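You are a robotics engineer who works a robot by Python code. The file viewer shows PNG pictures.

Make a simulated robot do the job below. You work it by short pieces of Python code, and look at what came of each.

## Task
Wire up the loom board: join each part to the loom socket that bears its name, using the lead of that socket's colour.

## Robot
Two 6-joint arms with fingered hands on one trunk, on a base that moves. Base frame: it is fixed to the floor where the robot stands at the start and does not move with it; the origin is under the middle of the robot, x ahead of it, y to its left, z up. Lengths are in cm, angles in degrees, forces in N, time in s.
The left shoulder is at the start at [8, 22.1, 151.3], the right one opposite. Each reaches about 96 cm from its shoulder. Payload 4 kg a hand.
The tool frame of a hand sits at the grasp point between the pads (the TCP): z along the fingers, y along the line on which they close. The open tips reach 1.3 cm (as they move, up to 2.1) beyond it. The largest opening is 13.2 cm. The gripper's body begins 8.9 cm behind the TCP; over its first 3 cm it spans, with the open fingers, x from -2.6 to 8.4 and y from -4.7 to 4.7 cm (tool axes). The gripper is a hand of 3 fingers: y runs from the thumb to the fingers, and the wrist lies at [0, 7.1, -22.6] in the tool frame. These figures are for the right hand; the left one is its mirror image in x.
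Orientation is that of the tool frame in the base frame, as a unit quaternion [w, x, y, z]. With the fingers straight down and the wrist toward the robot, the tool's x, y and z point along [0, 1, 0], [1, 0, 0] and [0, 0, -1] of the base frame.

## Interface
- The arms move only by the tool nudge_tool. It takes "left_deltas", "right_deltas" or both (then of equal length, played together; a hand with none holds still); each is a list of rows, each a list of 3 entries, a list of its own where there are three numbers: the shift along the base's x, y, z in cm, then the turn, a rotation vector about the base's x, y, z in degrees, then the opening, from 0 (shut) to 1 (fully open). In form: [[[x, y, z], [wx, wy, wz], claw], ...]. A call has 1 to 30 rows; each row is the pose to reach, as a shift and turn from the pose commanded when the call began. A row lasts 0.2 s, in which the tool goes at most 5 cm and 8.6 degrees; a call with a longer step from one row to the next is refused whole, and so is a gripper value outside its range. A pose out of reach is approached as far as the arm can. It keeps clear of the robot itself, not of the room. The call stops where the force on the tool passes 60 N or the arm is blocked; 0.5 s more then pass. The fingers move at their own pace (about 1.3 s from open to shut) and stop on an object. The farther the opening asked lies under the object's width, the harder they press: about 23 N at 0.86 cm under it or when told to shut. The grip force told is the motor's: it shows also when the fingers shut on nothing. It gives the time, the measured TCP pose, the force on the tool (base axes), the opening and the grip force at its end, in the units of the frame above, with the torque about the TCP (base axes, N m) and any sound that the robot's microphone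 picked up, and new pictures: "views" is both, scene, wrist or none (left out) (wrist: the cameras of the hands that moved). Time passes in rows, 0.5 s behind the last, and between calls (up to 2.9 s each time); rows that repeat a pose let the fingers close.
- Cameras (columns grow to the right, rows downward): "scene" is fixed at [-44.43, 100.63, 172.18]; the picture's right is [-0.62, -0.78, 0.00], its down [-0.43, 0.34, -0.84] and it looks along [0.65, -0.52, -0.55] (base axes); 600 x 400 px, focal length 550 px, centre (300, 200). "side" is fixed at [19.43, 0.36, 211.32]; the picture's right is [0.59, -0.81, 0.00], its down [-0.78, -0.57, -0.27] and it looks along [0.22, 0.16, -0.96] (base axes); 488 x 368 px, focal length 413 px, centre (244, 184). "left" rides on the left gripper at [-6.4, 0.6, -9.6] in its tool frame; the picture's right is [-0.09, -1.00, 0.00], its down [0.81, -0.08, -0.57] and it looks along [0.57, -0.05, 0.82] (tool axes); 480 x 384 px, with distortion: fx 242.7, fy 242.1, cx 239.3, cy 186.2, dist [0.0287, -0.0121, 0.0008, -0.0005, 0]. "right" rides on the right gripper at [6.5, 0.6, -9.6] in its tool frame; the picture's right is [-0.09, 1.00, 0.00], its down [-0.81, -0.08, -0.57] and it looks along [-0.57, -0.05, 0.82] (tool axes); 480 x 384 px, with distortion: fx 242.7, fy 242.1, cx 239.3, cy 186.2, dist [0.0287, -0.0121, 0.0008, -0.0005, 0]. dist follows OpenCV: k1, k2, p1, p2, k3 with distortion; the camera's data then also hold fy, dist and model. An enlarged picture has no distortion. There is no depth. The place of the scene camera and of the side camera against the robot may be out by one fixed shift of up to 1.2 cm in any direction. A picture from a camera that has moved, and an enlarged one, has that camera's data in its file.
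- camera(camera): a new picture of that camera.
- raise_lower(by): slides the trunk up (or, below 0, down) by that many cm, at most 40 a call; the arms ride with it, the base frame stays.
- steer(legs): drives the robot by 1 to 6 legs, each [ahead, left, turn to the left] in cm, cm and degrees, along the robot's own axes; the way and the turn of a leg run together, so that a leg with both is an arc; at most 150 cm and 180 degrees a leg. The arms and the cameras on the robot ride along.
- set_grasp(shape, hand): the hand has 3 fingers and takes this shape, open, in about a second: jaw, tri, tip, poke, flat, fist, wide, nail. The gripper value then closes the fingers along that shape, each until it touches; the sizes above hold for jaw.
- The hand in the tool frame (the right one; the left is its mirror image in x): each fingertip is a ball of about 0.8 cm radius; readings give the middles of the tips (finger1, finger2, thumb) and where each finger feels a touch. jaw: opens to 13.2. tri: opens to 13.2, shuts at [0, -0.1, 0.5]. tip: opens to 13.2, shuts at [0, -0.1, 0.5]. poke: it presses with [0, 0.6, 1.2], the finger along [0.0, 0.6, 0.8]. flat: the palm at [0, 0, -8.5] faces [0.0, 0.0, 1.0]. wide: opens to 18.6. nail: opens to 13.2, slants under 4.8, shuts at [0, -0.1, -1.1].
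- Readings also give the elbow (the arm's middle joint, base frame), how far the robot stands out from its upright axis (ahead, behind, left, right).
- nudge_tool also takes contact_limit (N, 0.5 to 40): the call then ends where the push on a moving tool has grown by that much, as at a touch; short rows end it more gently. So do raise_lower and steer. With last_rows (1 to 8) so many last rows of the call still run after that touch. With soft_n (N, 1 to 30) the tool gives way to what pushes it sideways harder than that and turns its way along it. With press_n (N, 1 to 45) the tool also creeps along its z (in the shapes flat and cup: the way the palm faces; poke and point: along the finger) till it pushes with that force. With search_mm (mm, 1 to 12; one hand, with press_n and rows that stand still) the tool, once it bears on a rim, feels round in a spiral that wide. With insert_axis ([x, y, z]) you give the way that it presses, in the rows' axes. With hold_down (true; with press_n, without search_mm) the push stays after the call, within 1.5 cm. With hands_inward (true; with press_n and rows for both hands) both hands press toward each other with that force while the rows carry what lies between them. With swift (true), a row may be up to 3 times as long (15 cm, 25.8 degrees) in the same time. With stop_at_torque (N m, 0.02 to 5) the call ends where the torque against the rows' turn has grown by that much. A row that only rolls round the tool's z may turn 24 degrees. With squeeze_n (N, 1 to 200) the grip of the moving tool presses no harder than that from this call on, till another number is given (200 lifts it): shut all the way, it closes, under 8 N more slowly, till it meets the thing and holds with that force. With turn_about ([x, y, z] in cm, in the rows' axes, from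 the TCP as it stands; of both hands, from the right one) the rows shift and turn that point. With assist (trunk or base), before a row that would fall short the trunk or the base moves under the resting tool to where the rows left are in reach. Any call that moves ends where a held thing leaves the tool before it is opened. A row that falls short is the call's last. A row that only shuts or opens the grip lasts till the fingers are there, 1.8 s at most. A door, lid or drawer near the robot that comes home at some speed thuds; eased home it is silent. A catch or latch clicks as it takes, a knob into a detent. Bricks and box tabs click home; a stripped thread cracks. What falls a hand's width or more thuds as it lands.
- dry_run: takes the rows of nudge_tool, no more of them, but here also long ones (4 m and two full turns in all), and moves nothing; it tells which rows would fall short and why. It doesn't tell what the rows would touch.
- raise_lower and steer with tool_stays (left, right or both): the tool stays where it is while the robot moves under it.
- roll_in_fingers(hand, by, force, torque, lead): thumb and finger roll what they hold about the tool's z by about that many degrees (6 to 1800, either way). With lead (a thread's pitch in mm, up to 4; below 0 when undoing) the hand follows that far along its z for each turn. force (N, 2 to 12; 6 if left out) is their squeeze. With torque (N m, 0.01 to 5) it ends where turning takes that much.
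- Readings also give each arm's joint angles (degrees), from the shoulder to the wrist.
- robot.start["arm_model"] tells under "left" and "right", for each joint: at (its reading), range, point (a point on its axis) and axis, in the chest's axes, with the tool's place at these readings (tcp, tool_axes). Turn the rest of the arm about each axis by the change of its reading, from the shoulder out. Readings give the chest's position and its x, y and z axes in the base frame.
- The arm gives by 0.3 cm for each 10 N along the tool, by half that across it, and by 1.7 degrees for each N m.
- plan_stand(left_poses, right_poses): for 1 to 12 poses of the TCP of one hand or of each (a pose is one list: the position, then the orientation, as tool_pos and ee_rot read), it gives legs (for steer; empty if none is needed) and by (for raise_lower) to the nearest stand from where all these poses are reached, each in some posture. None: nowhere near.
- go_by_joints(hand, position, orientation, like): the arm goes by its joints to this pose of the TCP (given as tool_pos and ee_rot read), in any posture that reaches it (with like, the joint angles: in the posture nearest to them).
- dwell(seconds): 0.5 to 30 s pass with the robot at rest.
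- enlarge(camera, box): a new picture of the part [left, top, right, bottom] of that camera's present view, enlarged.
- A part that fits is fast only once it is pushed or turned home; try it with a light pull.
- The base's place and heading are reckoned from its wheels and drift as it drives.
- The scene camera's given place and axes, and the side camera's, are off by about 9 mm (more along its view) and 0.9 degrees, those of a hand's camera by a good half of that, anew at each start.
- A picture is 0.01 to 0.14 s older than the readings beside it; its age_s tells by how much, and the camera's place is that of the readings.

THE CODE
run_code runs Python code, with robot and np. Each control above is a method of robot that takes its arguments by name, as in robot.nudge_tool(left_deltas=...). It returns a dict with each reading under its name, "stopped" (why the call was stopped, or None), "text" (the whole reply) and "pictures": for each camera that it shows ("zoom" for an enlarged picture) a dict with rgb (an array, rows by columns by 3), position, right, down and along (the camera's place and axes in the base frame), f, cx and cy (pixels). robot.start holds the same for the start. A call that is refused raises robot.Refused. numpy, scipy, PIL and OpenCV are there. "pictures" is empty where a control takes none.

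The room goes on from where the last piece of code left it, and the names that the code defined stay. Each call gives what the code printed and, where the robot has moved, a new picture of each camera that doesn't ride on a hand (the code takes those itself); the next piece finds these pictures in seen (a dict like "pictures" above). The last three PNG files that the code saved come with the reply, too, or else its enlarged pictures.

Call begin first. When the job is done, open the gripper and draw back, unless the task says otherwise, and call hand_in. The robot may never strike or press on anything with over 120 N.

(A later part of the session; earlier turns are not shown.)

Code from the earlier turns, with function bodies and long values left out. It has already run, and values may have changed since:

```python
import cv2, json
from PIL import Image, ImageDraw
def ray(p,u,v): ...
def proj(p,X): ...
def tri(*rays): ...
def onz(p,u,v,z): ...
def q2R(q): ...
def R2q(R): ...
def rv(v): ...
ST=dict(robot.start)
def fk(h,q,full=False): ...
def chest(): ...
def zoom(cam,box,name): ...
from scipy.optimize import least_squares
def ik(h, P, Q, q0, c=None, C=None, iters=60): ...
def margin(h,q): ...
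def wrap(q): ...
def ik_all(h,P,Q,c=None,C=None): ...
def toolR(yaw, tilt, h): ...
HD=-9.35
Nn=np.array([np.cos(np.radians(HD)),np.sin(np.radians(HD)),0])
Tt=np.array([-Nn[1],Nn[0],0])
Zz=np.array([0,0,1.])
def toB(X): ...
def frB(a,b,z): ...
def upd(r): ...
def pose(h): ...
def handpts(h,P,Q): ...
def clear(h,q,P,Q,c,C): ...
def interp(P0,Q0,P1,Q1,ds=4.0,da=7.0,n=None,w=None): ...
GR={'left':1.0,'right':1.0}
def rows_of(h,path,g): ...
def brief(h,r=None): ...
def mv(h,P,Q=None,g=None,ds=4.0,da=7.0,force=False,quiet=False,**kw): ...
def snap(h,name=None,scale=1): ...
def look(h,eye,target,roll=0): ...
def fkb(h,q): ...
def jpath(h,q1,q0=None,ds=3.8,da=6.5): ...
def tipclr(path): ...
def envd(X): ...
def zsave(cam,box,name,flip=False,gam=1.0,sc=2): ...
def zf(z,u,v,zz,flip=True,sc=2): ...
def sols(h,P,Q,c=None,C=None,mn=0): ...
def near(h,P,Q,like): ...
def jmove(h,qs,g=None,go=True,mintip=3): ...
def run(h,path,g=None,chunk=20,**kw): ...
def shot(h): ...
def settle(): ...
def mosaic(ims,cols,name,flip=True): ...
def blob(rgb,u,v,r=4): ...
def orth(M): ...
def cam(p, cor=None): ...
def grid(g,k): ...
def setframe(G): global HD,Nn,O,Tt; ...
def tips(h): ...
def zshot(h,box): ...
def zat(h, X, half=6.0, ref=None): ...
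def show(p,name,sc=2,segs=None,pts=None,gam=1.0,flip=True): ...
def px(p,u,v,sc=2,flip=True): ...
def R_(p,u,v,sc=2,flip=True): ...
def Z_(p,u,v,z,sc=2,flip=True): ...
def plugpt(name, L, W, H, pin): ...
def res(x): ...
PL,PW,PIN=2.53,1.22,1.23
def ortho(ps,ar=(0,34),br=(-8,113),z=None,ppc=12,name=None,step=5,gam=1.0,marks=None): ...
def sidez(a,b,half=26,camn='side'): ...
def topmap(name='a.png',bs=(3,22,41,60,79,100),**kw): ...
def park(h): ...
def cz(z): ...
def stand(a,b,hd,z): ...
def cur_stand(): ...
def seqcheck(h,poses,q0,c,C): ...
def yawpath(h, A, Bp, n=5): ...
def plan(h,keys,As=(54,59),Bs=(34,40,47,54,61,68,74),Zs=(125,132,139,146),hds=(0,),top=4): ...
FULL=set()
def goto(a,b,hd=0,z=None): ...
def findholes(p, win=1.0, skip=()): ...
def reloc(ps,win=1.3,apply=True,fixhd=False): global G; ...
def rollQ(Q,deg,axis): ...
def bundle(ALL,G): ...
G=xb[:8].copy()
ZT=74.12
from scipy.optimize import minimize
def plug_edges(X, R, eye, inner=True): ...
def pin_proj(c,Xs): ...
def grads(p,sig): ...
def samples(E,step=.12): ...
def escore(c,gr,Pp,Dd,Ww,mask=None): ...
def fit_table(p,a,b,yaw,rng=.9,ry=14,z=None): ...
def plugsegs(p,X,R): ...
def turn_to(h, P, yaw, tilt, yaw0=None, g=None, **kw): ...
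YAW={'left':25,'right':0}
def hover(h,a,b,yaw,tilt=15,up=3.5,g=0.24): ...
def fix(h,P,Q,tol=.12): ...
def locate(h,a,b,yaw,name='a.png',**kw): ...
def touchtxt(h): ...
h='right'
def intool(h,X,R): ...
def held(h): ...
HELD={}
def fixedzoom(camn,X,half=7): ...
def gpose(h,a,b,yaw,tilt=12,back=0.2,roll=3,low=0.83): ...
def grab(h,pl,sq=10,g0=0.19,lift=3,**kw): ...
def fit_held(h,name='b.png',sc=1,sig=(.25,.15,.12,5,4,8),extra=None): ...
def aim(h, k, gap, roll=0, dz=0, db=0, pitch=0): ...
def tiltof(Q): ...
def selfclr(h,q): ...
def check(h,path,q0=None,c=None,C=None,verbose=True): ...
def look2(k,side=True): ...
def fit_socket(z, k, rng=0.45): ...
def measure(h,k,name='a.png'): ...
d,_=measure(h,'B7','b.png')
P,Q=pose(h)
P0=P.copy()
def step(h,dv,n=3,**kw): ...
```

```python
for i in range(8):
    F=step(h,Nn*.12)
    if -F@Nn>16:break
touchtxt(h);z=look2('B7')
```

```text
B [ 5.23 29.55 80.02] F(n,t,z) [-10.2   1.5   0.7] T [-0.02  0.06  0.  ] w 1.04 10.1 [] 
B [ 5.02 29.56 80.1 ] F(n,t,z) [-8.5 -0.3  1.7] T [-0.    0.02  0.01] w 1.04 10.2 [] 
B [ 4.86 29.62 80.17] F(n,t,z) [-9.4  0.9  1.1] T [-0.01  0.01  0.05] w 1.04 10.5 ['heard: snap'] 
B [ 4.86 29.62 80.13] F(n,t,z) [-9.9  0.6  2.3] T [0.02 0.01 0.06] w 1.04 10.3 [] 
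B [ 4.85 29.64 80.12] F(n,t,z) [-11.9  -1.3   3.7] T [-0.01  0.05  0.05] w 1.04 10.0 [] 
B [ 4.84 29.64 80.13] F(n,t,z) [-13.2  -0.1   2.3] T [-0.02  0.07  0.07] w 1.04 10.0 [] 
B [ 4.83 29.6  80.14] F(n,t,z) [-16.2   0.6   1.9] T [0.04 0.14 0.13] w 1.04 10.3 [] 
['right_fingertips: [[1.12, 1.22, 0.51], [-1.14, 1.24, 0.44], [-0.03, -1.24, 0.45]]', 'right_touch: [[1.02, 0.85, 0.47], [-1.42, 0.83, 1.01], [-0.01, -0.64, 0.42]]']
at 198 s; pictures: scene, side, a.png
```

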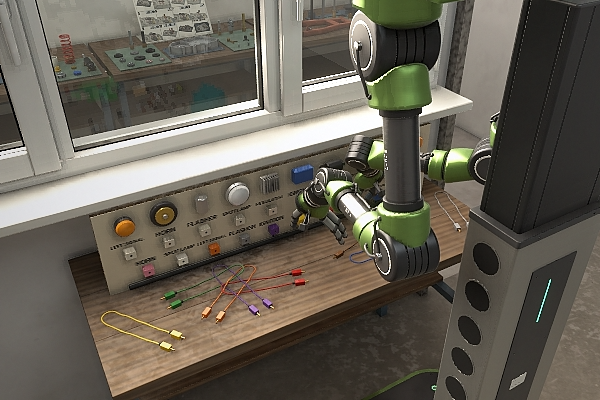

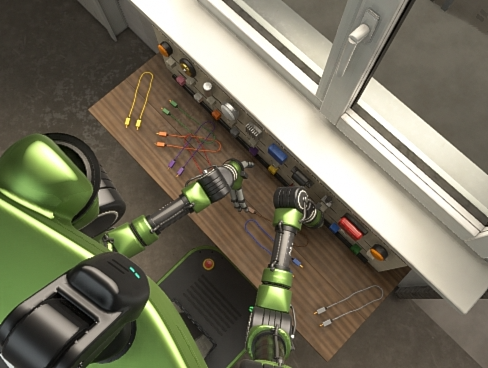

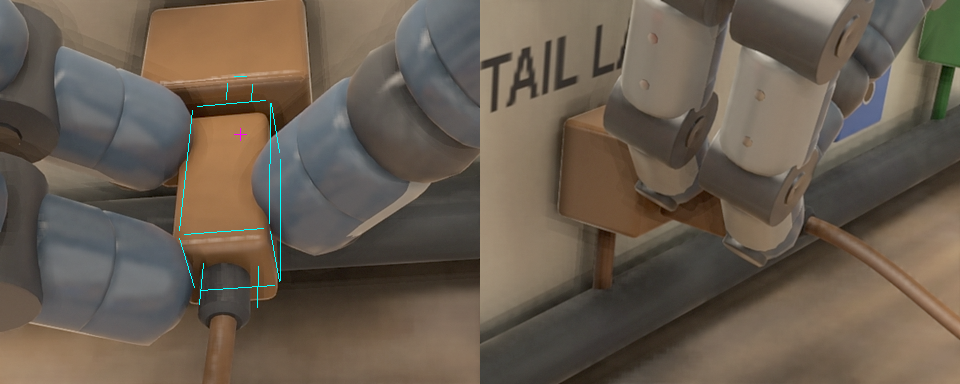

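```python
step(h,-Nn*.3);step(h,-Nn*.15)
run(h,[pose(h)]*2,0.2);P,Q=pose(h)
mv(h,P-Nn*1.5+Zz*2,ds=.6,contact_limit=5,force=True,quiet=True);P,Q=pose(h);mv(h,P-Nn*5+Zz*4,quiet=True,force=True);settle()
FULL.add('B7')
def seated(k): return grid(G,k)-Nn*PL/2,np.c_[Nn,Tt,Zz]
z2=zat('left',grid(G,'B7')-1.0*Nn,3.5);show(z2,'a.png',1,gam=.7)
s1=shot(h);show(s1,'b.png',1,gam=.75)
```

```text
B [ 4.84 29.58 80.14] F(n,t,z) [-13.    2.    1.5] T [0.03 0.07 0.05] w 1.03 9.4 [] 
B [ 4.86 29.61 80.15] F(n,t,z) [-7.6 -0.9  0.7] T [0.02 0.05 0.05] w 1.03 10.0 []
at 206 s; pictures: scene, side, a.png, b.png
```

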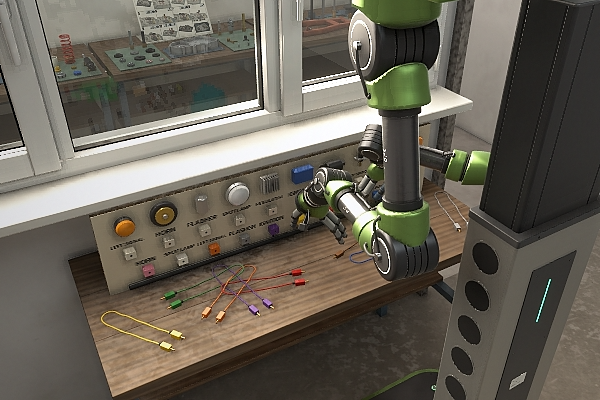

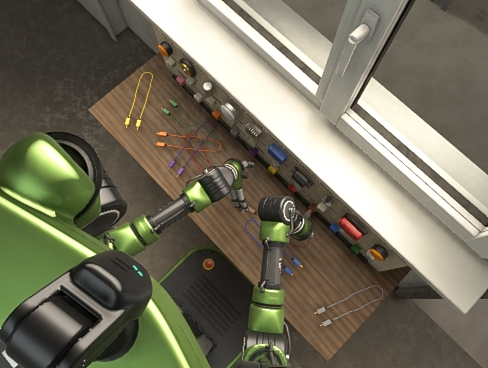

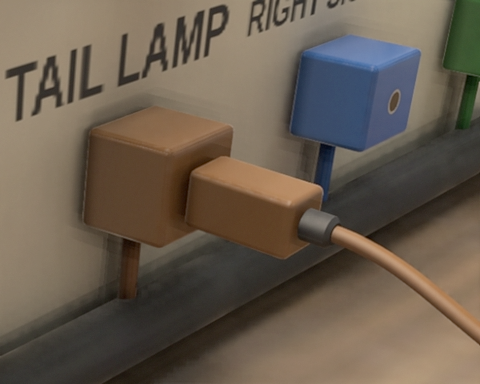

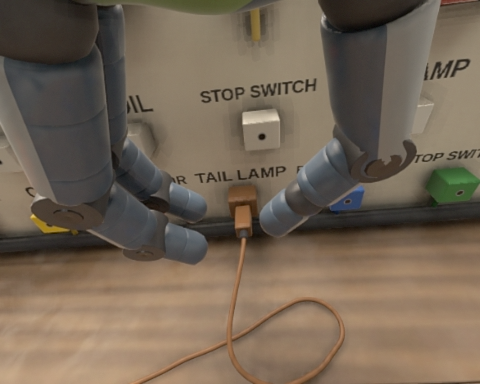

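```python
so={'flt':(88,127),'frt':(157,107),'rrt':(234,127),'rlt':(171,146),'flb':(84,222),'rlb':(160,248)}
po={'flt':(197,168),'frt':(226,155),'rlt':(294,203),'rrt':(323,186),'flb':(186,226),'rlb':(285,259)}
RB=np.c_[Nn,Tt,Zz]
def res(x):
    c=cam(z2);Xs=grid(G,'B7')+x[0]*Nn+x[1]*Zz;e=[]
    for k,uv in so.items(): e+=list(proj(c,Xs+Nn*x[2]/2+RB@plugpt(k,x[2],x[3],x[3],0))-px(z2,*uv,sc=1))
    for k,uv in po.items(): e+=list(proj(c,Xs-Nn*(x[4]+PL/2)+RB@rv(x[5:8])@plugpt(k,PL,PW,PW,0))-px(z2,*uv,sc=1))
    return np.r_[e,x[5:8]/3]
s=least_squares(res,[0,0,2,2,0,0,0,0]);print(s.x,np.abs(s.fun).max())
```

```text
[ 0.03 -0.18  2.08  2.25  0.24 -2.14 -1.09 -2.76] 5.851890801964373
at 206 s; pictures: none, as the robot has not moved
```

```python
def seatpose(h,k,gap,back,tilt=15,hz=0.1):
    s=1 if h=='right' else -1;Q=toolR(HD,tilt,h)
    return grid(G,k)-Nn*(gap+PL/2+back)+Zz*hz-Q@np.array([0,0,0.47]),Q
P,Q=seatpose(h,'B7',.24,.75);print(toB(P))
mv(h,P-Nn*1+Zz*2,Q,g=.18,force=True,quiet=True);mv(h,P,Q,ds=.5,contact_limit=4,force=True,quiet=True);fix(h,P,Q,.06)
run(h,[pose(h)]*2,0.0,squeeze_n=10);settle();brief(h);touchtxt(h)
for i in range(9):
    F=step(h,Nn*.12)
    if -F@Nn>15:break
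touchtxt(h);z=look2('B7')
```

```text
[ 5.38 29.54 79.69]
right P [52.95  0.1  79.74] B [ 5.26 29.53 79.74] F [-0.1, 0.5, -0.7] w 0.57 gf 9.9 stop None
['right_fingertips: [[1.21, 1.11, 0.59], [-1.25, 1.36, 0.59], [-0.01, -1.08, 0.4]]', 'right_touch: [[1.03, 0.64, 0.42], [-1.17, 0.91, 0.57], [0.05, -0.41, 0.4]]']
B [ 5.23 29.55 79.7 ] F(n,t,z) [-3.7  1.3  0.7] T [ 0.03 -0.02  0.06] w 0.6 9.5 [] 
B [ 5.39 29.5  79.63] F(n,t,z) [-4.4 -0.1  0.3] T [0.03 0.01 0.01] w 0.6 9.6 [] 
B [ 5.33 29.48 79.65] F(n,t,z) [-8.5  0.5  0.3] T [0.01 0.02 0.01] w 0.61 10.1 [] 
B [ 5.28 29.48 79.62] F(n,t,z) [-10.3   0.5   2. ] T [-0.06  0.04  0.02] w 0.64 10.6 [] 
B [ 5.25 29.49 79.59] F(n,t,z) [-13.1  -0.    2. ] T [-0.01  0.04  0.03] w 0.65 9.9 [] 
B [ 5.23 29.48 79.61] F(n,t,z) [-15.1   0.5   1. ] T [-0.01  0.05  0.05] w 0.66 10.1 [] 
['right_fingertips: [[1.21, 1.11, 0.59], [-1.25, 1.39, 0.56], [-0.01, -1.08, 0.4]]', 'right_touch: [[0.85, 0.69, 0.54], [-1.14, 0.78, 0.52], [-0.04, -0.55, 0.35]]']
at 216 s; pictures: scene, side, a.png
```

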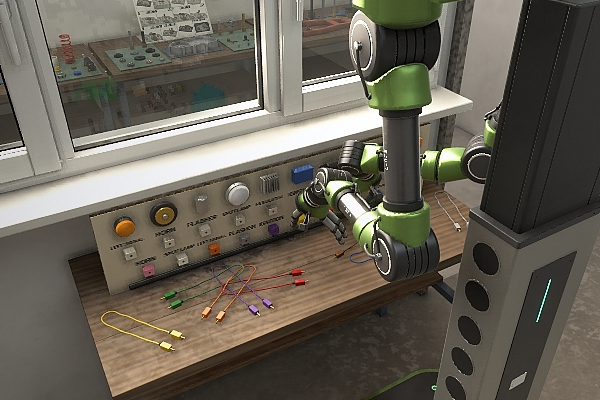

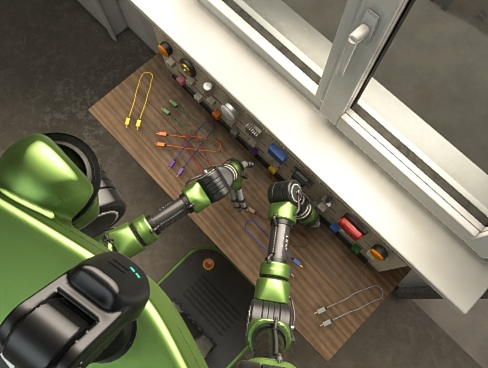

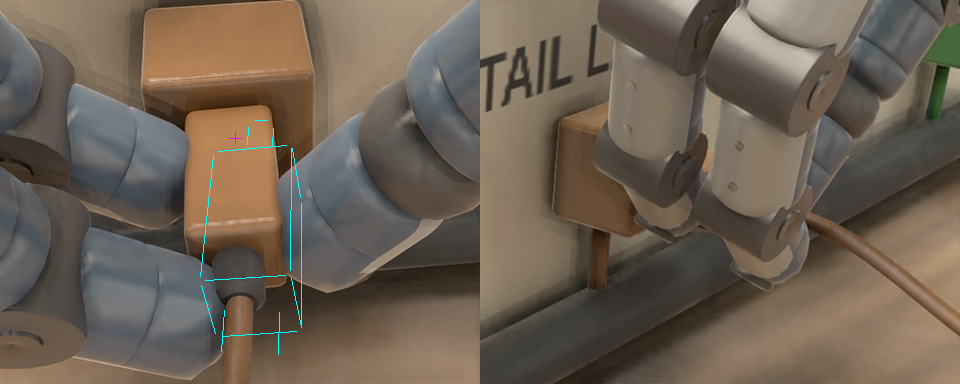

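```python
step(h,-Nn*.5);step(h,-Nn*.25);F=step(h,-Nn*.12)
if F@Nn<2: F=step(h,-Nn*.12)
step(h,Nn*.12)
def release(h):
    run(h,[pose(h)]*2,0.19);P,Q=pose(h)
    mv(h,P-Nn*1.2+Zz*2,ds=.6,contact_limit=5,force=True,quiet=True);P,Q=pose(h);mv(h,P-Nn*4+Zz*3.5,quiet=True,force=True);settle()
release(h)
z3=zat('left',grid(G,'B7')-1.0*Nn,3.5)
Image.fromarray(np.hstack([np.array(show(z,None,1,gam=.7)) for z in (z2,z3)])).save('a.png')
```

```text
B [ 5.29 29.5  79.64] F(n,t,z) [-5.3 -1.9 -0.2] T [0.04 0.07 0.01] w 0.66 10.0 [] 
B [ 5.34 29.52 79.65] F(n,t,z) [-1.3 -2.5 -0.1] T [-0.01 -0.03  0.02] w 0.66 10.5 [] 
B [ 5.33 29.64 79.65] F(n,t,z) [ 1.3 -0.8 -0.5] T [0.02 0.01 0.01] w 0.66 9.3 [] 
B [ 5.38 29.66 79.68] F(n,t,z) [ 4.7 -0.9 -0.6] T [ 0.04  0.03 -0.01] w 0.65 10.2 [] 
B [ 5.23 29.47 79.7 ] F(n,t,z) [ 4.4  0.2 -0.2] T [-0.01 -0.02  0.  ] w 0.65 10.3 []
at 223 s; pictures: scene, side, a.png
```

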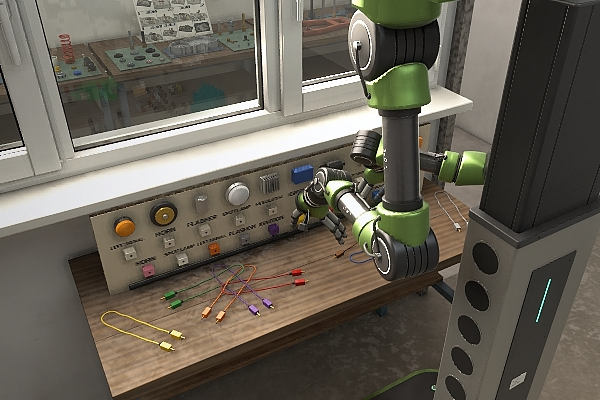

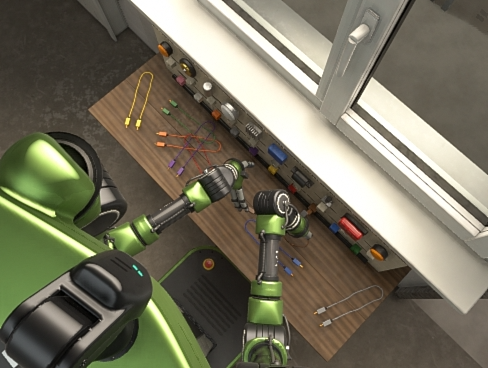

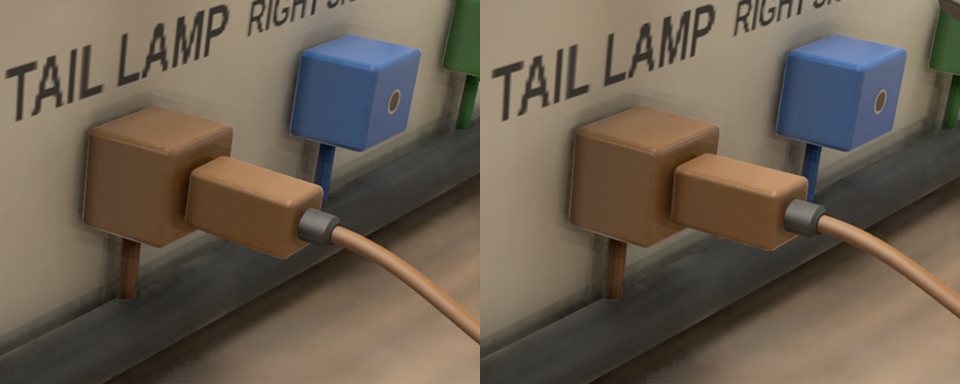

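```python
SIDE=-0.45*Nn
turn_to('left',frB(14,58,88),-20,12);turn_to('left',frB(16,78,92),5,12);turn_to('left',frB(30,100,98),30,15)
turn_to('right',frB(22,-4,92),-10,15,g=.3)
topmap(bs=(3,22,41),br=(-8,55),ppc=14)
def plan(h,keys,As=(54,60,66,72),Bs=(10,18,26,33,40,47,54,61,68,75,82,90),Zs=(130,137,144,151,157),top=3,j7=None):
    poses=[]
    for k0,k1 in zip(keys,keys[1:]): poses+=yawpath(h,k0,k1,max(2,int(abs(k0[3]-k1[3])/35)+2))
    out=[];s=1 if h=='right' else -1;cs=cur_stand()
    for a in As:
      for b in Bs:
        if a<62 and not 32<b<74: continue
        sh=b-s*22
        if abs(sh-keys[0][1])>45 or abs(sh-keys[-1][1])>45: continue
        for z in Zs:
            c,C=stand(a,b,0,z)
            m,qs=seqcheck(h,poses,[-15,10,0,80,-20,-80,np.clip(-70-s*keys[0][3]*.9,-170,170)],c,C)
            if m>-50: m=min(m,min(selfclr(h,q) for q in qs)*4+4)
            out.append((round(m),(a,b,0,z),qs[0].round(0).tolist(),qs[-1].round(0).tolist()))
    out.sort(key=lambda o:-(min(o[0],20)-.08*np.hypot(o[1][0]-cs[0],o[1][1]-cs[1])))
    for o in out[:top]:print(h,o)
    return out
def K(k,gap=0): B=toB(grid(G,k));return (4.85+gap,B[1],B[2]+.9,0,13)
o=plan('right',[(17.6,21.1,75.6,-89,12),K('B8',6),K('B8')])
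o=plan('left',[(21.6,21.1,75.6,-89,12),K('B8',6),K('B8')])
```

```text
check right: err 0.00 margin 5 jump 9 arm 5.8 body 7.4 self -0.9 q [ 21. -27.   0. 129. -37. -82. -96.]
!! right hand out of reach, approached as far as the arm can: row 11 (row 11: the arm would meet the robot's body; short by 2.4 cm and 1.0 degrees)
right (20, (54, 33, 0, 157), [-23.0, 18.0, 0.0, 32.0, 5.0, -91.0, 24.0], [-24.0, 12.0, 0.0, 51.0, -43.0, -76.0, -45.0])
right (20, (54, 47, 0, 157), [-2.0, 10.0, 0.0, 44.0, -9.0, -95.0, 8.0], [-4.0, 5.0, 0.0, 59.0, -46.0, -64.0, -60.0])
right (19, (54, 40, 0, 157), [-13.0, 12.0, 0.0, 41.0, -1.0, -95.0, 16.0], [-15.0, 7.0, 0.0, 57.0, -45.0, -71.0, -53.0])
left (18, (66, 18, 0, 144), [-26.0, -6.0, 0.0, 88.0, -13.0, -42.0, -142.0], [-29.0, 32.0, 0.0, 42.0, -40.0, -88.0, -50.0])
left (16, (72, 18, 0, 137), [-22.0, 0.0, 0.0, 93.0, -8.0, -52.0, -150.0], [-26.0, 41.0, 0.0, 39.0, -41.0, -90.0, -56.0])
left (10, (66, 18, 0, 137), [-26.0, -8.0, 0.0, 101.0, -11.0, -53.0, -145.0], [-29.0, 28.0, 0.0, 61.0, -41.0, -99.0, -60.0])
at 232 s; pictures: scene, side, a.png
```

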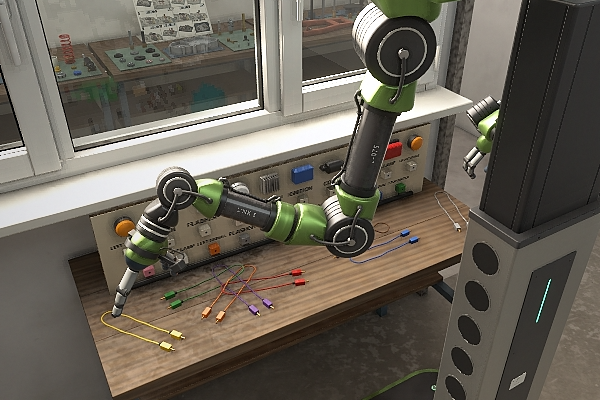

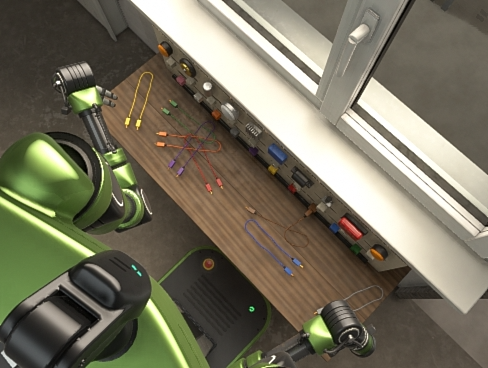

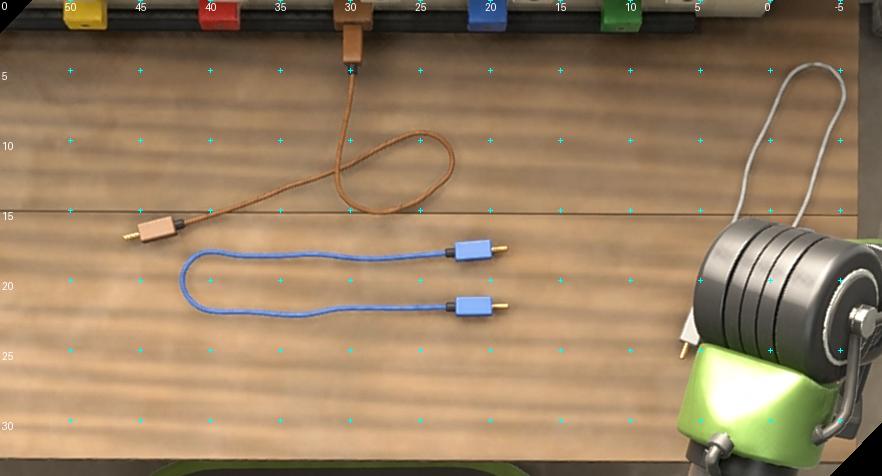

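```python
def curyaw(h):
    P,Q=pose(h);s=-1 if h=='right' else 1;f=s*Q[:,0];y=np.degrees(np.arctan2(f@Tt,f@Nn));return y+360*np.round((YAW[h]-y)/360)
def hover(h,a,b,yaw,up=4,g=0.3):
    P,Q=gpose(h,a,b,yaw);YAW[h]=curyaw(h);turn_to(h,P+[0,0,up],yaw,12,g=g);mv(h,P+[0,0,up],Q,quiet=True,force=True);settle()
def tile(ims,name): Image.fromarray(np.hstack([np.array(i) for i in ims])).save(name)
def pick(h,a,b,yaw,name='a.png',go=True,minscore=.3,**kw):
    hover(h,a,b,yaw)
    z=zat(h,frB(a,b,ZT+.6),4.5);a,b,yaw=fit_table(z,a,b,yaw)
    i1=show(z,None,1,segs=plugsegs(z,frB(a,b,ZT+PW/2),rv([0,0,HD+yaw])),gam=.75);tile([i1],name)
    global PLAST;PLAST=(a,b,yaw)
    if not go: return
    grab(h,(a,b,yaw),**kw);YAW[h]=yaw
    i2=fit_held(h,None);tile([i1,i2],name)
def grab(h,pl,sq=10,g0=0.19,lift=3,**kw):
    P,Q=gpose(h,*pl,**kw)
    mv(h,P+[0,0,1.8],Q,g=g0,quiet=True,force=True);fix(h,P+[0,0,1.8],Q,.08)
    mv(h,P,Q,ds=.4,contact_limit=4,force=True,quiet=True);print('tips over table',tips(h)[:,2]-ZT,'err',pose(h)[0]-P)
    run(h,[pose(h)]*2,0.0,squeeze_n=sq);settle();print('F',ST[h+'_mean force'],'w',ST[h+'_width'])
    HELD[h]=intool(h,frB(pl[0],pl[1],ZT+PW/2),rv([0,0,HD+pl[2]]))
    if lift:
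        P,Q=pose(h);mv(h,P+[0,0,lift],ds=.6,quiet=True,force=True);settle();print('w',ST[h+'_width'],'gf',ST[h+'_gripper_force']);touchtxt(h)
def stepq(h,dv,n=3):
    r=upd(robot.nudge_tool(**{h+'_deltas':[[list(map(float,dv)),[0,0,0],GR[h]]]*n}))
    F=np.array(ST[h+'_force']);snd=[l for l in r['text'].split('\n') if 'heard' in l or 'out of reach' in l]
    return F,snd+([r['stopped']] if r['stopped'] else [])
def approach(h,k,name='b.png',gap0=4):
    P,Q=aim(h,k,gap0);YAW[h]=curyaw(h);turn_to(h,P,0,12,armclr=-2);mv(h,P,Q,quiet=True,force=True);settle()
    fit_held(h,None);P,Q=aim(h,k,1.2);mv(h,P,Q,ds=.7,contact_limit=4,force=True,quiet=True);settle()
    d,im0=measure(h,k,None);sh=d+held(h)[0]+held(h)[1][:,0]*(PL/2+PIN)-grid(G,k)
    P,Q=aim(h,k,.5);mv(h,P+sh,Q,ds=.3,force=True,quiet=True);settle()
    for it in range(3):
        d,im=measure(h,k,None)
        if np.hypot(d@Tt,d[2])<.075: break
        stepq(h,d-(d@Nn)*Nn);settle()
    print('tilt %.1f'%tiltof(pose(h)[1]),'q',ST[h+'_joint angles']);tile([im0,im],name);return d
def push(h,k,d,fmax=15):
    P0=pose(h)[0];gap=d@Nn;log=[];snapd=False
    F,s=stepq(h,d-Nn*.1)
    for i in range(24):
        F,s=stepq(h,Nn*.12);dep=(pose(h)[0]-P0)@Nn-gap;f=-F@Nn;log.append(f'{dep:.2f}:{f:.0f}'+(str(s) if s else ''))
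        if any('snap' in x for x in s): snapd=True;F,s=stepq(h,Nn*.1);log.append(f'+{-F@Nn:.0f}');break
        if f>fmax or (dep<.15 and f>7) or dep>1.6 or s: break
    T=np.array(ST[h+'_wrist_torque']);print(k,' '.join(log),'Ft %.1f Fz %.1f'%(F@Tt,F[2]),'T',T,'SNAP' if snapd else 'NO SNAP');return snapd
def ease(h):
    for i in range(6):
        f=-np.array(ST[h+'_force'])@Nn
        if f<4:break
        stepq(h,-Nn*min(.4,f*.035))
def finish(h,k,name='c.png'):
    ease(h);release(h);FULL.add(k)
    z=zat(h,grid(G,k)-1.5*Nn,5);tile([show(z,None,1,gam=.7,segs=plugsegs(z,*seated(k))[:9]),show(shot(h),None,1,gam=.75)],name)
upd(robot.raise_lower(by=11));print(np.round(cur_stand(),1),ST['right_joint angles'])
YAW[h]=curyaw(h);turn_to(h,frB(16,12,84),-30,12)
pick(h,17.8,21.2,-88)
```

```text
[ 53.8  33.    0.7 156. ] [14.3, -27.5, 0.0, 129.1, -38.7, -84.5, -91.2]
check right: err 0.00 margin 5 jump 7 arm 1.6 body 8.5 self 9.8 q [ -23.    7.    0.   58.    6. -106.   26.]
plug a 17.71 b 21.39 yaw -85.1 score 0.82
STOPPED stopped in row 5 (right hand): the force on the tool changed by as much as was asked; the commanded pose now lies on the row's line, as far along as the tool got
tips over table [0.95 1.4  1.07] err [0.14 0.07 0.08]
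F [-0.2, -0.32, 1.64] w 0.8
w 0.79 gf 6.8
['right_fingertips: [[1.23, 1.13, 0.52], [-1.27, 1.14, 0.45], [-0.01, -1.14, 0.4]]', 'right_touch: [[0.75, 0.76, 0.59], [-1.05, 0.55, 0.69], [-0.05, -0.57, 0.53]]']
held fit [  0.14   0.18   0.02  -1.62  -0.39 -10.6 ] score 0.47 in tool [-0.36  0.09  0.97] axis [-0.97 -0.18  0.19]
at 247 s; pictures: scene, side, a.png
```

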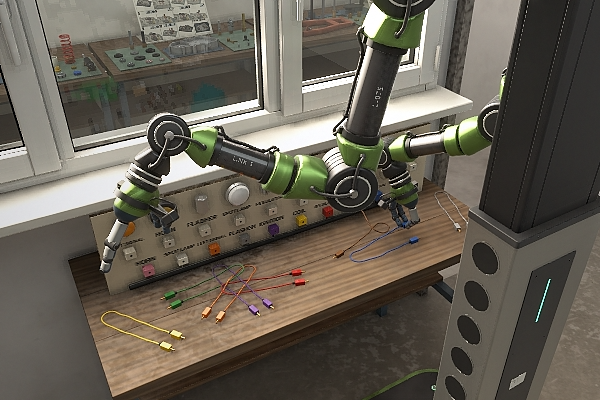

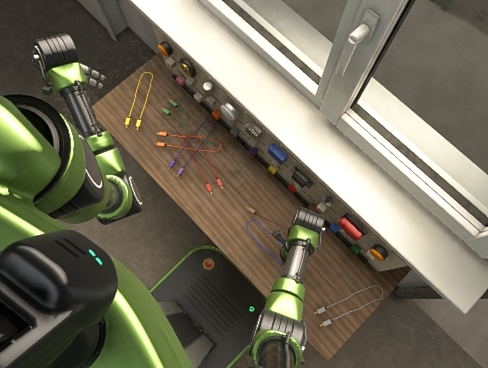

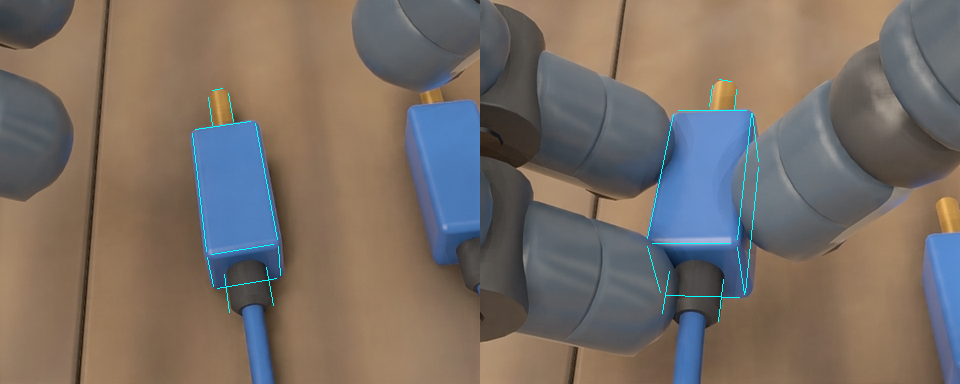

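```python
turn_to(h,frB(14,20,81),-45,12)
d=approach(h,'B8');touchtxt(h)
```

```text
held fit [ 0.13 -0.3   0.02 -2.2   1.69 -0.21] score 0.51 in tool [-0.44 -0.23  0.94] axis [-0.96 -0.19  0.22]
meas: gap 1.28 db -0.02 dz 0.08 yaw 0.2 pitch -2.0 | plug 0.51 ring 0.98 shift -0.04 -0.03
meas: gap 0.62 db 0.08 dz -0.05 yaw -0.7 pitch 0.8 | plug 0.50 ring 0.98 shift 0.08 -0.06
meas: gap 0.58 db -0.06 dz 0.04 yaw -0.6 pitch 1.1 | plug 0.50 ring 0.98 shift -0.03 -0.06
tilt 14.6 q [-21.5, 0.7, 0.0, 67.3, -40.0, -67.2, -56.2]
['right_fingertips: [[1.23, 1.13, 0.52], [-1.2, 1.1, 0.46], [0.03, -1.35, 0.39]]', 'right_touch: [[0.78, 0.86, 0.61], [-0.92, 0.57, 0.69], [-0.09, -0.62, 0.5]]']
at 258 s; pictures: scene, side, b.png
```

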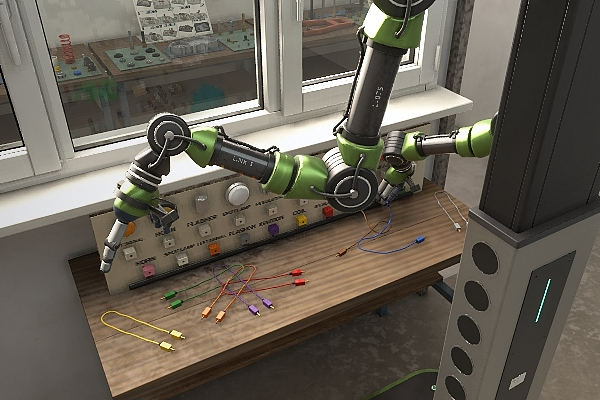

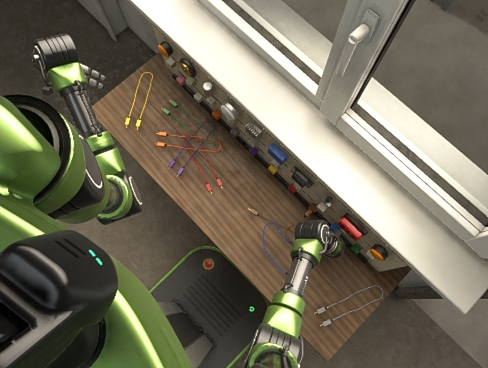

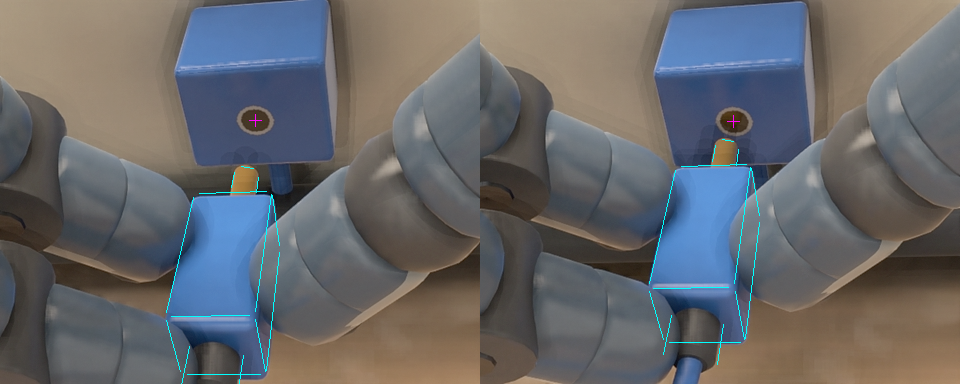

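```python
ok=push(h,'B8',d)
if ok: finish(h,'B8')
else: look2('B8',False)
```

```text
B8 0.11:1 0.10:2 0.22:4 0.27:5 0.30:5 0.37:8 0.35:8 0.36:10 0.37:10 0.40:14 0.44:14 0.47:17 Ft 1.5 Fz 1.4 T [0.02 0.08 0.07] NO SNAP
at 267 s; pictures: scene, side, a.png
```

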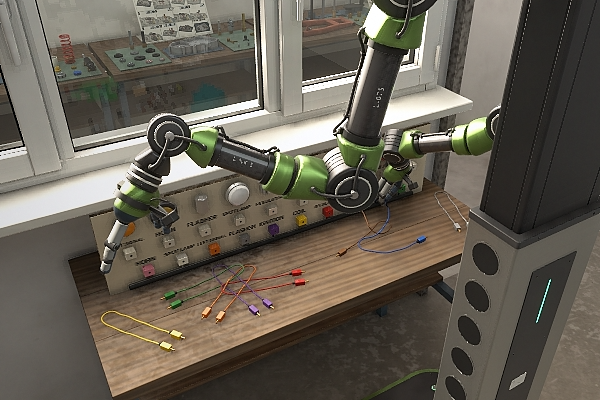

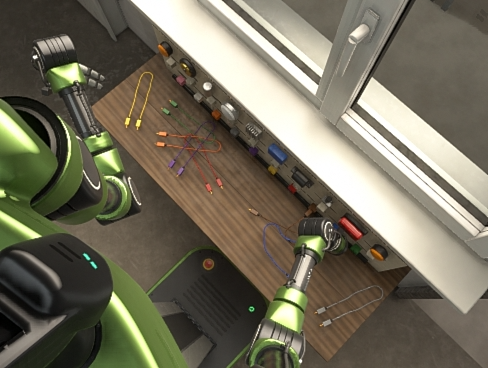

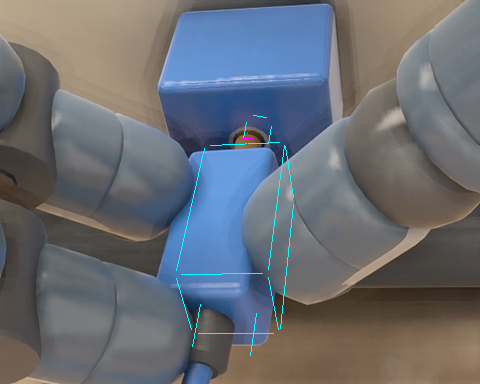

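```python
za=zat(h,grid(G,'B8')-.5*Nn,1.5)
ease(h);settle();print(ST['right_mean force'],toB(pose(h)[0]))
zb=zat(h,grid(G,'B8')-.5*Nn,1.5)
stepq(h,-Nn*.3);settle();print(ST['right_mean force'],toB(pose(h)[0]))
zc=zat(h,grid(G,'B8')-.5*Nn,1.5)
tile([show(z,None,1,gam=.7) for z in(za,zb,zc)],'a.png');d,im=measure(h,'B8','b.png')
```

```text
[-3.46, -0.96, 2.27] [ 5.71 20.32 79.97]
[2.16, -1.72, 1.6] [ 5.69 20.47 79.91]
meas: gap -0.38 db 0.40 dz 0.13 yaw -1.8 pitch 0.1 | plug 0.41 ring 0.65 shift 0.39 0.11
at 271 s; pictures: scene, side, a.png, b.png
```

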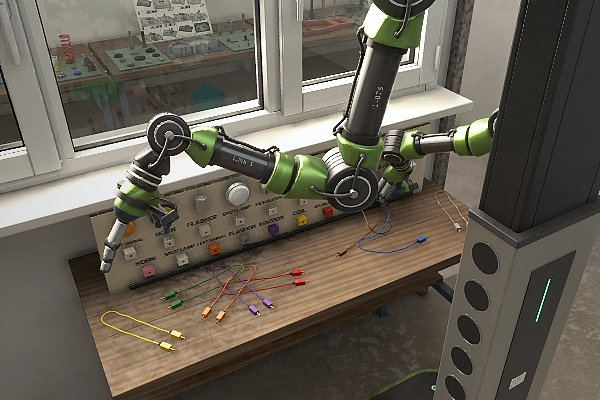

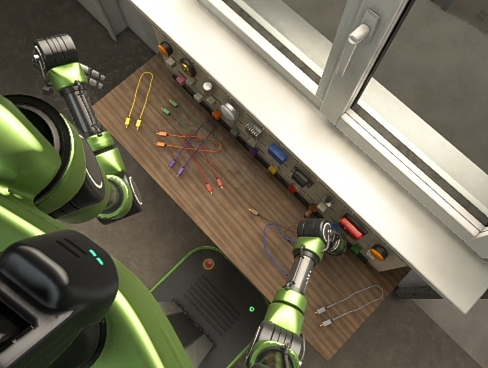

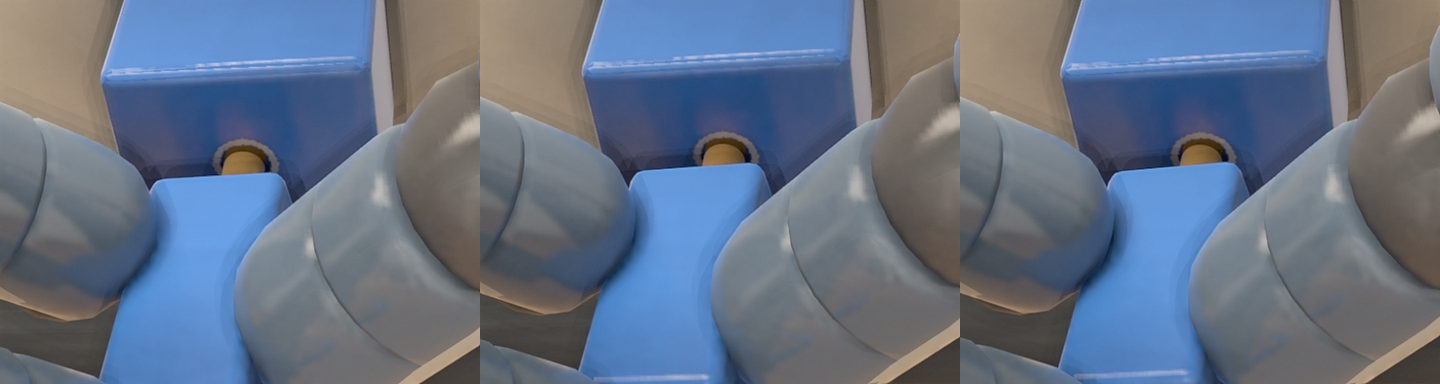

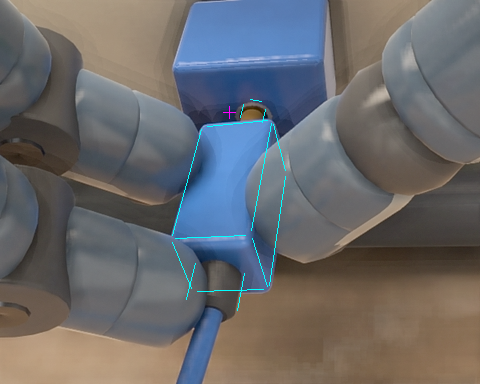

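```python
def stepq(h,dv,n=4,w=(0,0,0)):
    r=upd(robot.nudge_tool(**{h+'_deltas':[[list(map(float,dv)),list(map(float,w)),GR[h]]]*n}))
    F=np.array(ST.get(h+'_mean force',ST[h+'_force']) if (h+'_mean force') in r else ST[h+'_force']);snd=[l for l in r['text'].split('\n') if 'heard' in l or 'out of reach' in l]
    return F,snd+([r['stopped']] if r['stopped'] else [])
def push2(h,k,dep0,fmax=24,n=30,fmin_dep=.15):
    P0=pose(h)[0];log=[];snapd=False;F=np.zeros(3)
    for i in range(n):
        lat=F-(F@Nn)*Nn;lat[2]-=0.0
        F,s=stepq(h,Nn*.14+np.clip(lat*.025,-.06,.06));dep=(pose(h)[0]-P0)@Nn+dep0;f=-F@Nn;log.append(f'{dep:.2f}:{f:.0f}({F@Tt:.0f},{F[2]:.0f})'+(str(s) if s else ''))
        if any('snap' in x for x in s): snapd=True;break
        if f>fmax or (dep<fmin_dep and f>8) or dep>1.7 or s: break
    T=np.array(ST[h+'_wrist_torque']);print(k,' '.join(log),'T',np.array([T@Nn,T@Tt,T[2]]),'SNAP' if snapd else 'NO SNAP');return snapd
ok=push2(h,'B8',.38)
if ok: finish(h,'B8')
else: look2('B8',False);touchtxt(h)
```

```text
B8 0.39:0(-1,1) 0.40:1(0,2) 0.32:3(-0,1) 0.33:4(-0,0) 0.36:7(1,1) 0.49:9(1,1) 0.51:10(1,2) 0.62:13(1,3) 0.63:14(1,2) 0.82:15(1,2) 0.87:15(1,2) 0.85:17(1,2) 0.85:19(0,2) 0.87:21(0,3) 1.00:24(1,2) T [0.02 0.13 0.2 ] NO SNAP
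['right_fingertips: [[1.12, 1.58, 0.63], [-1.21, 1.11, 0.44], [0.0, -0.86, 0.19]]', 'right_touch: [[0.78, 1.13, 0.64], [-0.87, 0.74, 0.87], [-0.1, -0.4, 0.48]]']
at 285 s; pictures: scene, side, a.png
```

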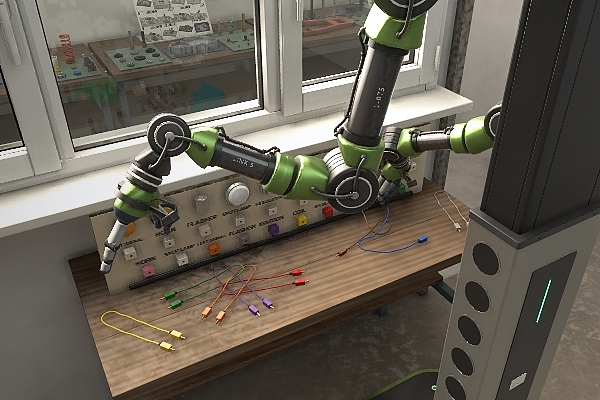

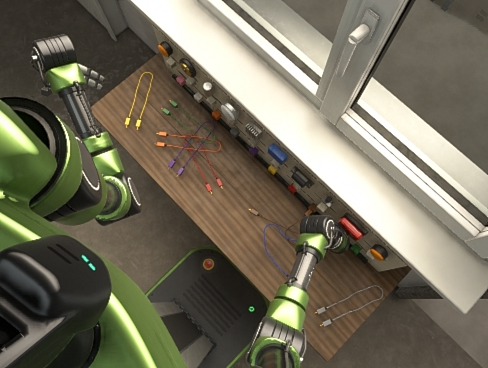

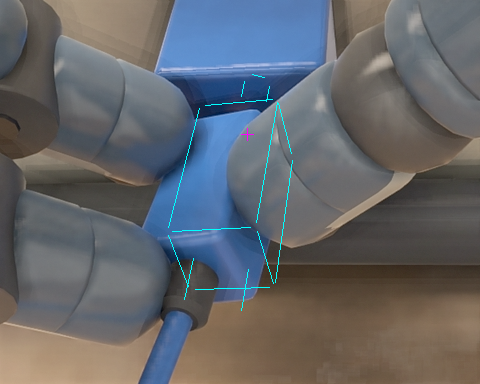

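```python
ease(h);release(h)
P,Q=seatpose(h,'B8',.5,.3);mv(h,P-Nn*2+Zz*2.5,Q,g=.3,force=True,quiet=True);settle()
def fit_seat(h,k,gap0=.35,name='a.png'):
    z=zat(h,grid(G,k)-1.5*Nn,3.5);c=cam(z);s=c['f']/((grid(G,k)-c['position'])@c['along']);sig=np.array([.15,.15,.4,6,5,6])
    def boxE(Xs):
        hs=1.1;E=[];f=lambda a,b,z_:Xs+Nn*a+Tt*b+Zz*z_
        for sb in(-1,1): E+=[(f(0,sb*hs,-1),f(0,sb*hs,1),1.),(f(.1,sb*hs,hs),f(1.9,sb*hs,hs),1.)]
        E+=[(f(0,-1,hs),f(0,1,hs),1.),(f(2.0,-1,hs),f(2.0,1,hs),.7)];return E
    def XR(x):
        Xs=grid(G,k)+Tt*x[0]+Zz*x[1];R=np.c_[Nn,Tt,Zz]@rv(x[3:6]);return Xs,Xs+Nn*.3-R[:,0]*(.3+gap0+x[2]+PL/2),R
    def sc(x,gr):
        Xs,X,R=XR(x);E=[e for e in plug_edges(X,R,c['position']) if e[2] not in(1.2,2.)]
        return .5*escore(c,gr,*samples(E))+.5*escore(c,gr,*samples(boxE(Xs)))
    x=np.zeros(6)
    for lv,bl in enumerate((.08,.04,.02)):
        gr=grads(z,max(.8,bl*s));f=lambda x:-sc(x,gr)+.004*((x/sig)**2).sum()
        st=[x] if lv else [x+np.array([db,0,dg,0,0,0]) for db in(-.15,.15) for dg in(-.2,.1,.4)]
        r=min([minimize(f,x0,method='Nelder-Mead',options=dict(initial_simplex=x0+np.r_[np.zeros((1,6)),np.diag(sig*.4)],xatol=.01,fatol=2e-4,maxfev=400)) for x0 in st],key=lambda r:r.fun);x=r.x
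    Xs,X,R=XR(x);print(f'seat {k}: gap {gap0+x[2]:.2f} roll {x[3]:.0f} pitch {-x[4]:.1f} yaw {x[5]:.1f} shift {x[0]:.2f} {x[1]:.2f} score {-r.fun:.2f}')
    im=show(z,name,1,gam=.7,segs=[(a,b,(0,255,255)) for a,b,w in plug_edges(X,R,c['position']) if w not in(1.2,2.)]+[(a,b,(255,0,255)) for a,b,w in boxE(Xs)]);return X,R,gap0+x[2],im
X,R,gp,im=fit_seat(h,'B8')
```

```text
seat B8: gap 0.58 roll -13 pitch -3.0 yaw -4.8 shift -0.18 0.05 score 0.41
at 295 s; pictures: scene, side, a.png
```

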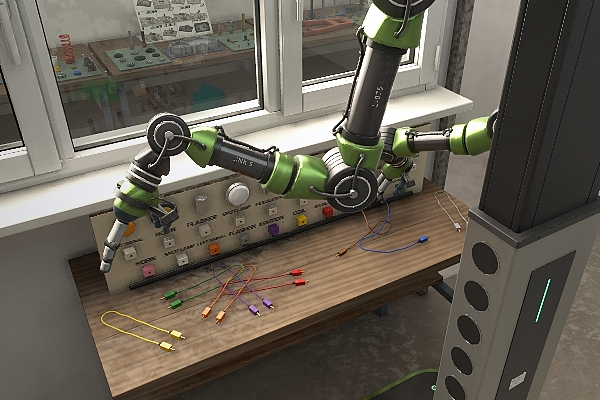

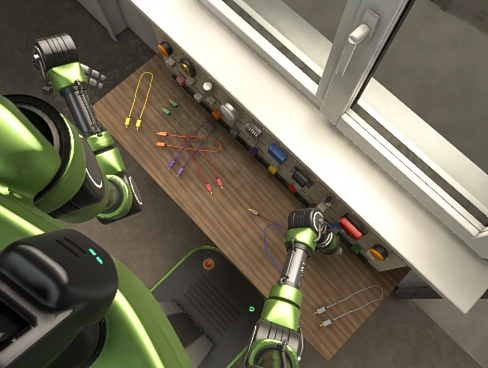

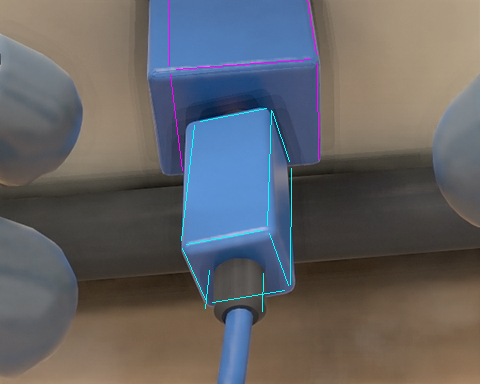

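```python
def fit_seat(h,k,gap0=.35,name='a.png'):
    z=zat(h,grid(G,k)-1.5*Nn,3.5);c=cam(z);s=c['f']/((grid(G,k)-c['position'])@c['along']);sig=np.array([.15,.15,.4,12,5,6])
    def boxE(Xs):
        hw,hs=1.24,1.1;E=[];f=lambda a,b,z_:Xs+Nn*a+Tt*b+Zz*z_
        for sb in(-1,1): E+=[(f(0,sb*hw,-1),f(0,sb*hw,1),1.),(f(.1,sb*hw,hs),f(1.9,sb*hw,hs),1.)]
        E+=[(f(0,-1,hs),f(0,1,hs),1.),(f(2.0,-1,hs),f(2.0,1,hs),.7)];return E
    def XR(x):
        Xs=grid(G,k)+Tt*x[0]+Zz*x[1];R=np.c_[Nn,Tt,Zz]@rv(x[3:6]);return Xs,Xs+Nn*.3-R[:,0]*(.3+gap0+x[2]+PL/2),R
    def sc(x,gr):
        Xs,X,R=XR(x);E=[e for e in plug_edges(X,R,c['position']) if e[2] not in(1.2,2.)]
        return .5*escore(c,gr,*samples(E))+.5*escore(c,gr,*samples(boxE(Xs)))
    x=np.zeros(6)
    for lv,bl in enumerate((.08,.04,.02)):
        gr=grads(z,max(.8,bl*s));f=lambda x:-sc(x,gr)+.004*((x/sig)**2).sum()
        st=[x] if lv else [x+np.array([db,0,dg,0,0,0]) for db in(-.15,.15) for dg in(-.2,.1,.4)]
        r=min([minimize(f,x0,method='Nelder-Mead',options=dict(initial_simplex=x0+np.r_[np.zeros((1,6)),np.diag(sig*.4)],xatol=.01,fatol=2e-4,maxfev=400)) for x0 in st],key=lambda r:r.fun);x=r.x
    Xs,X,R=XR(x);print(f'seat {k}: gap {gap0+x[2]:.2f} roll {x[3]:.0f} pitch {-x[4]:.1f} yaw {x[5]:.1f} shift {x[0]:.2f} {x[1]:.2f} score {-r.fun:.2f}')
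    im=show(z,name,1,gam=.7,segs=[(a,b,(0,255,255)) for a,b,w in plug_edges(X,R,c['position']) if w not in(1.2,2.)]+[(a,b,(255,0,255)) for a,b,w in boxE(Xs)]);return X,R,gap0+x[2],im
def regrip(h,X,R,back=.3,sq=12,tilt=15):
    roll=np.degrees(np.arctan2(R[2,1],R[2,2]));Q=rv(Nn*np.clip(roll,-12,12))@toolR(HD,tilt,h)
    P=X-Nn*back-Q@np.array([0,0,.47])
    mv(h,P-Nn*.8+Zz*1.8,Q,g=.19,force=True,quiet=True);mv(h,P,Q,ds=.5,contact_limit=4,force=True,quiet=True);fix(h,P,Q,.08)
    run(h,[pose(h)]*2,0.0,squeeze_n=sq);settle();print('regrip err',toB(pose(h)[0])-toB(P),'F',ST[h+'_mean force'],'w',ST[h+'_width']);touchtxt(h)
X,R,gp,im=fit_seat(h,'B8',name=None)
regrip(h,X,R,back=.35)
ok=push2(h,'B8',PIN-gp,fmax=22)
z=zat(h,grid(G,'B8')-1.5*Nn,3.5);tile([im,show(z,None,1,gam=.7)],'a.png');touchtxt(h)
```

```text
seat B8: gap 0.50 roll -16 pitch -1.4 yaw -1.8 shift -0.03 0.05 score 0.61
regrip err [ 0.06 -0.06 -0.19] F [-0.26, 0.54, -0.05] w 1.0
['right_fingertips: [[1.28, 1.24, 0.48], [-1.22, 1.4, 0.46], [0.04, -1.09, 0.27]]', 'right_touch: [[0.92, 0.74, 0.51], [-1.11, 0.74, 0.47], [-0.03, -0.5, 0.49]]']
B8 0.75:2(-0,-0) 0.69:4(-1,-0) 0.73:8(1,-0) 0.75:11(1,0) 0.91:10(0,1)['heard: snap'] T [0.05 0.04 0.02] SNAP
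['right_fingertips: [[1.28, 1.24, 0.48], [-1.24, 1.32, 0.53], [-0.02, -1.14, 0.45]]', 'right_touch: [[0.9, 0.82, 0.54], [-1.31, 0.9, 0.63], [0.0, -0.49, 0.42]]']
at 305 s; pictures: scene, side, a.png
```

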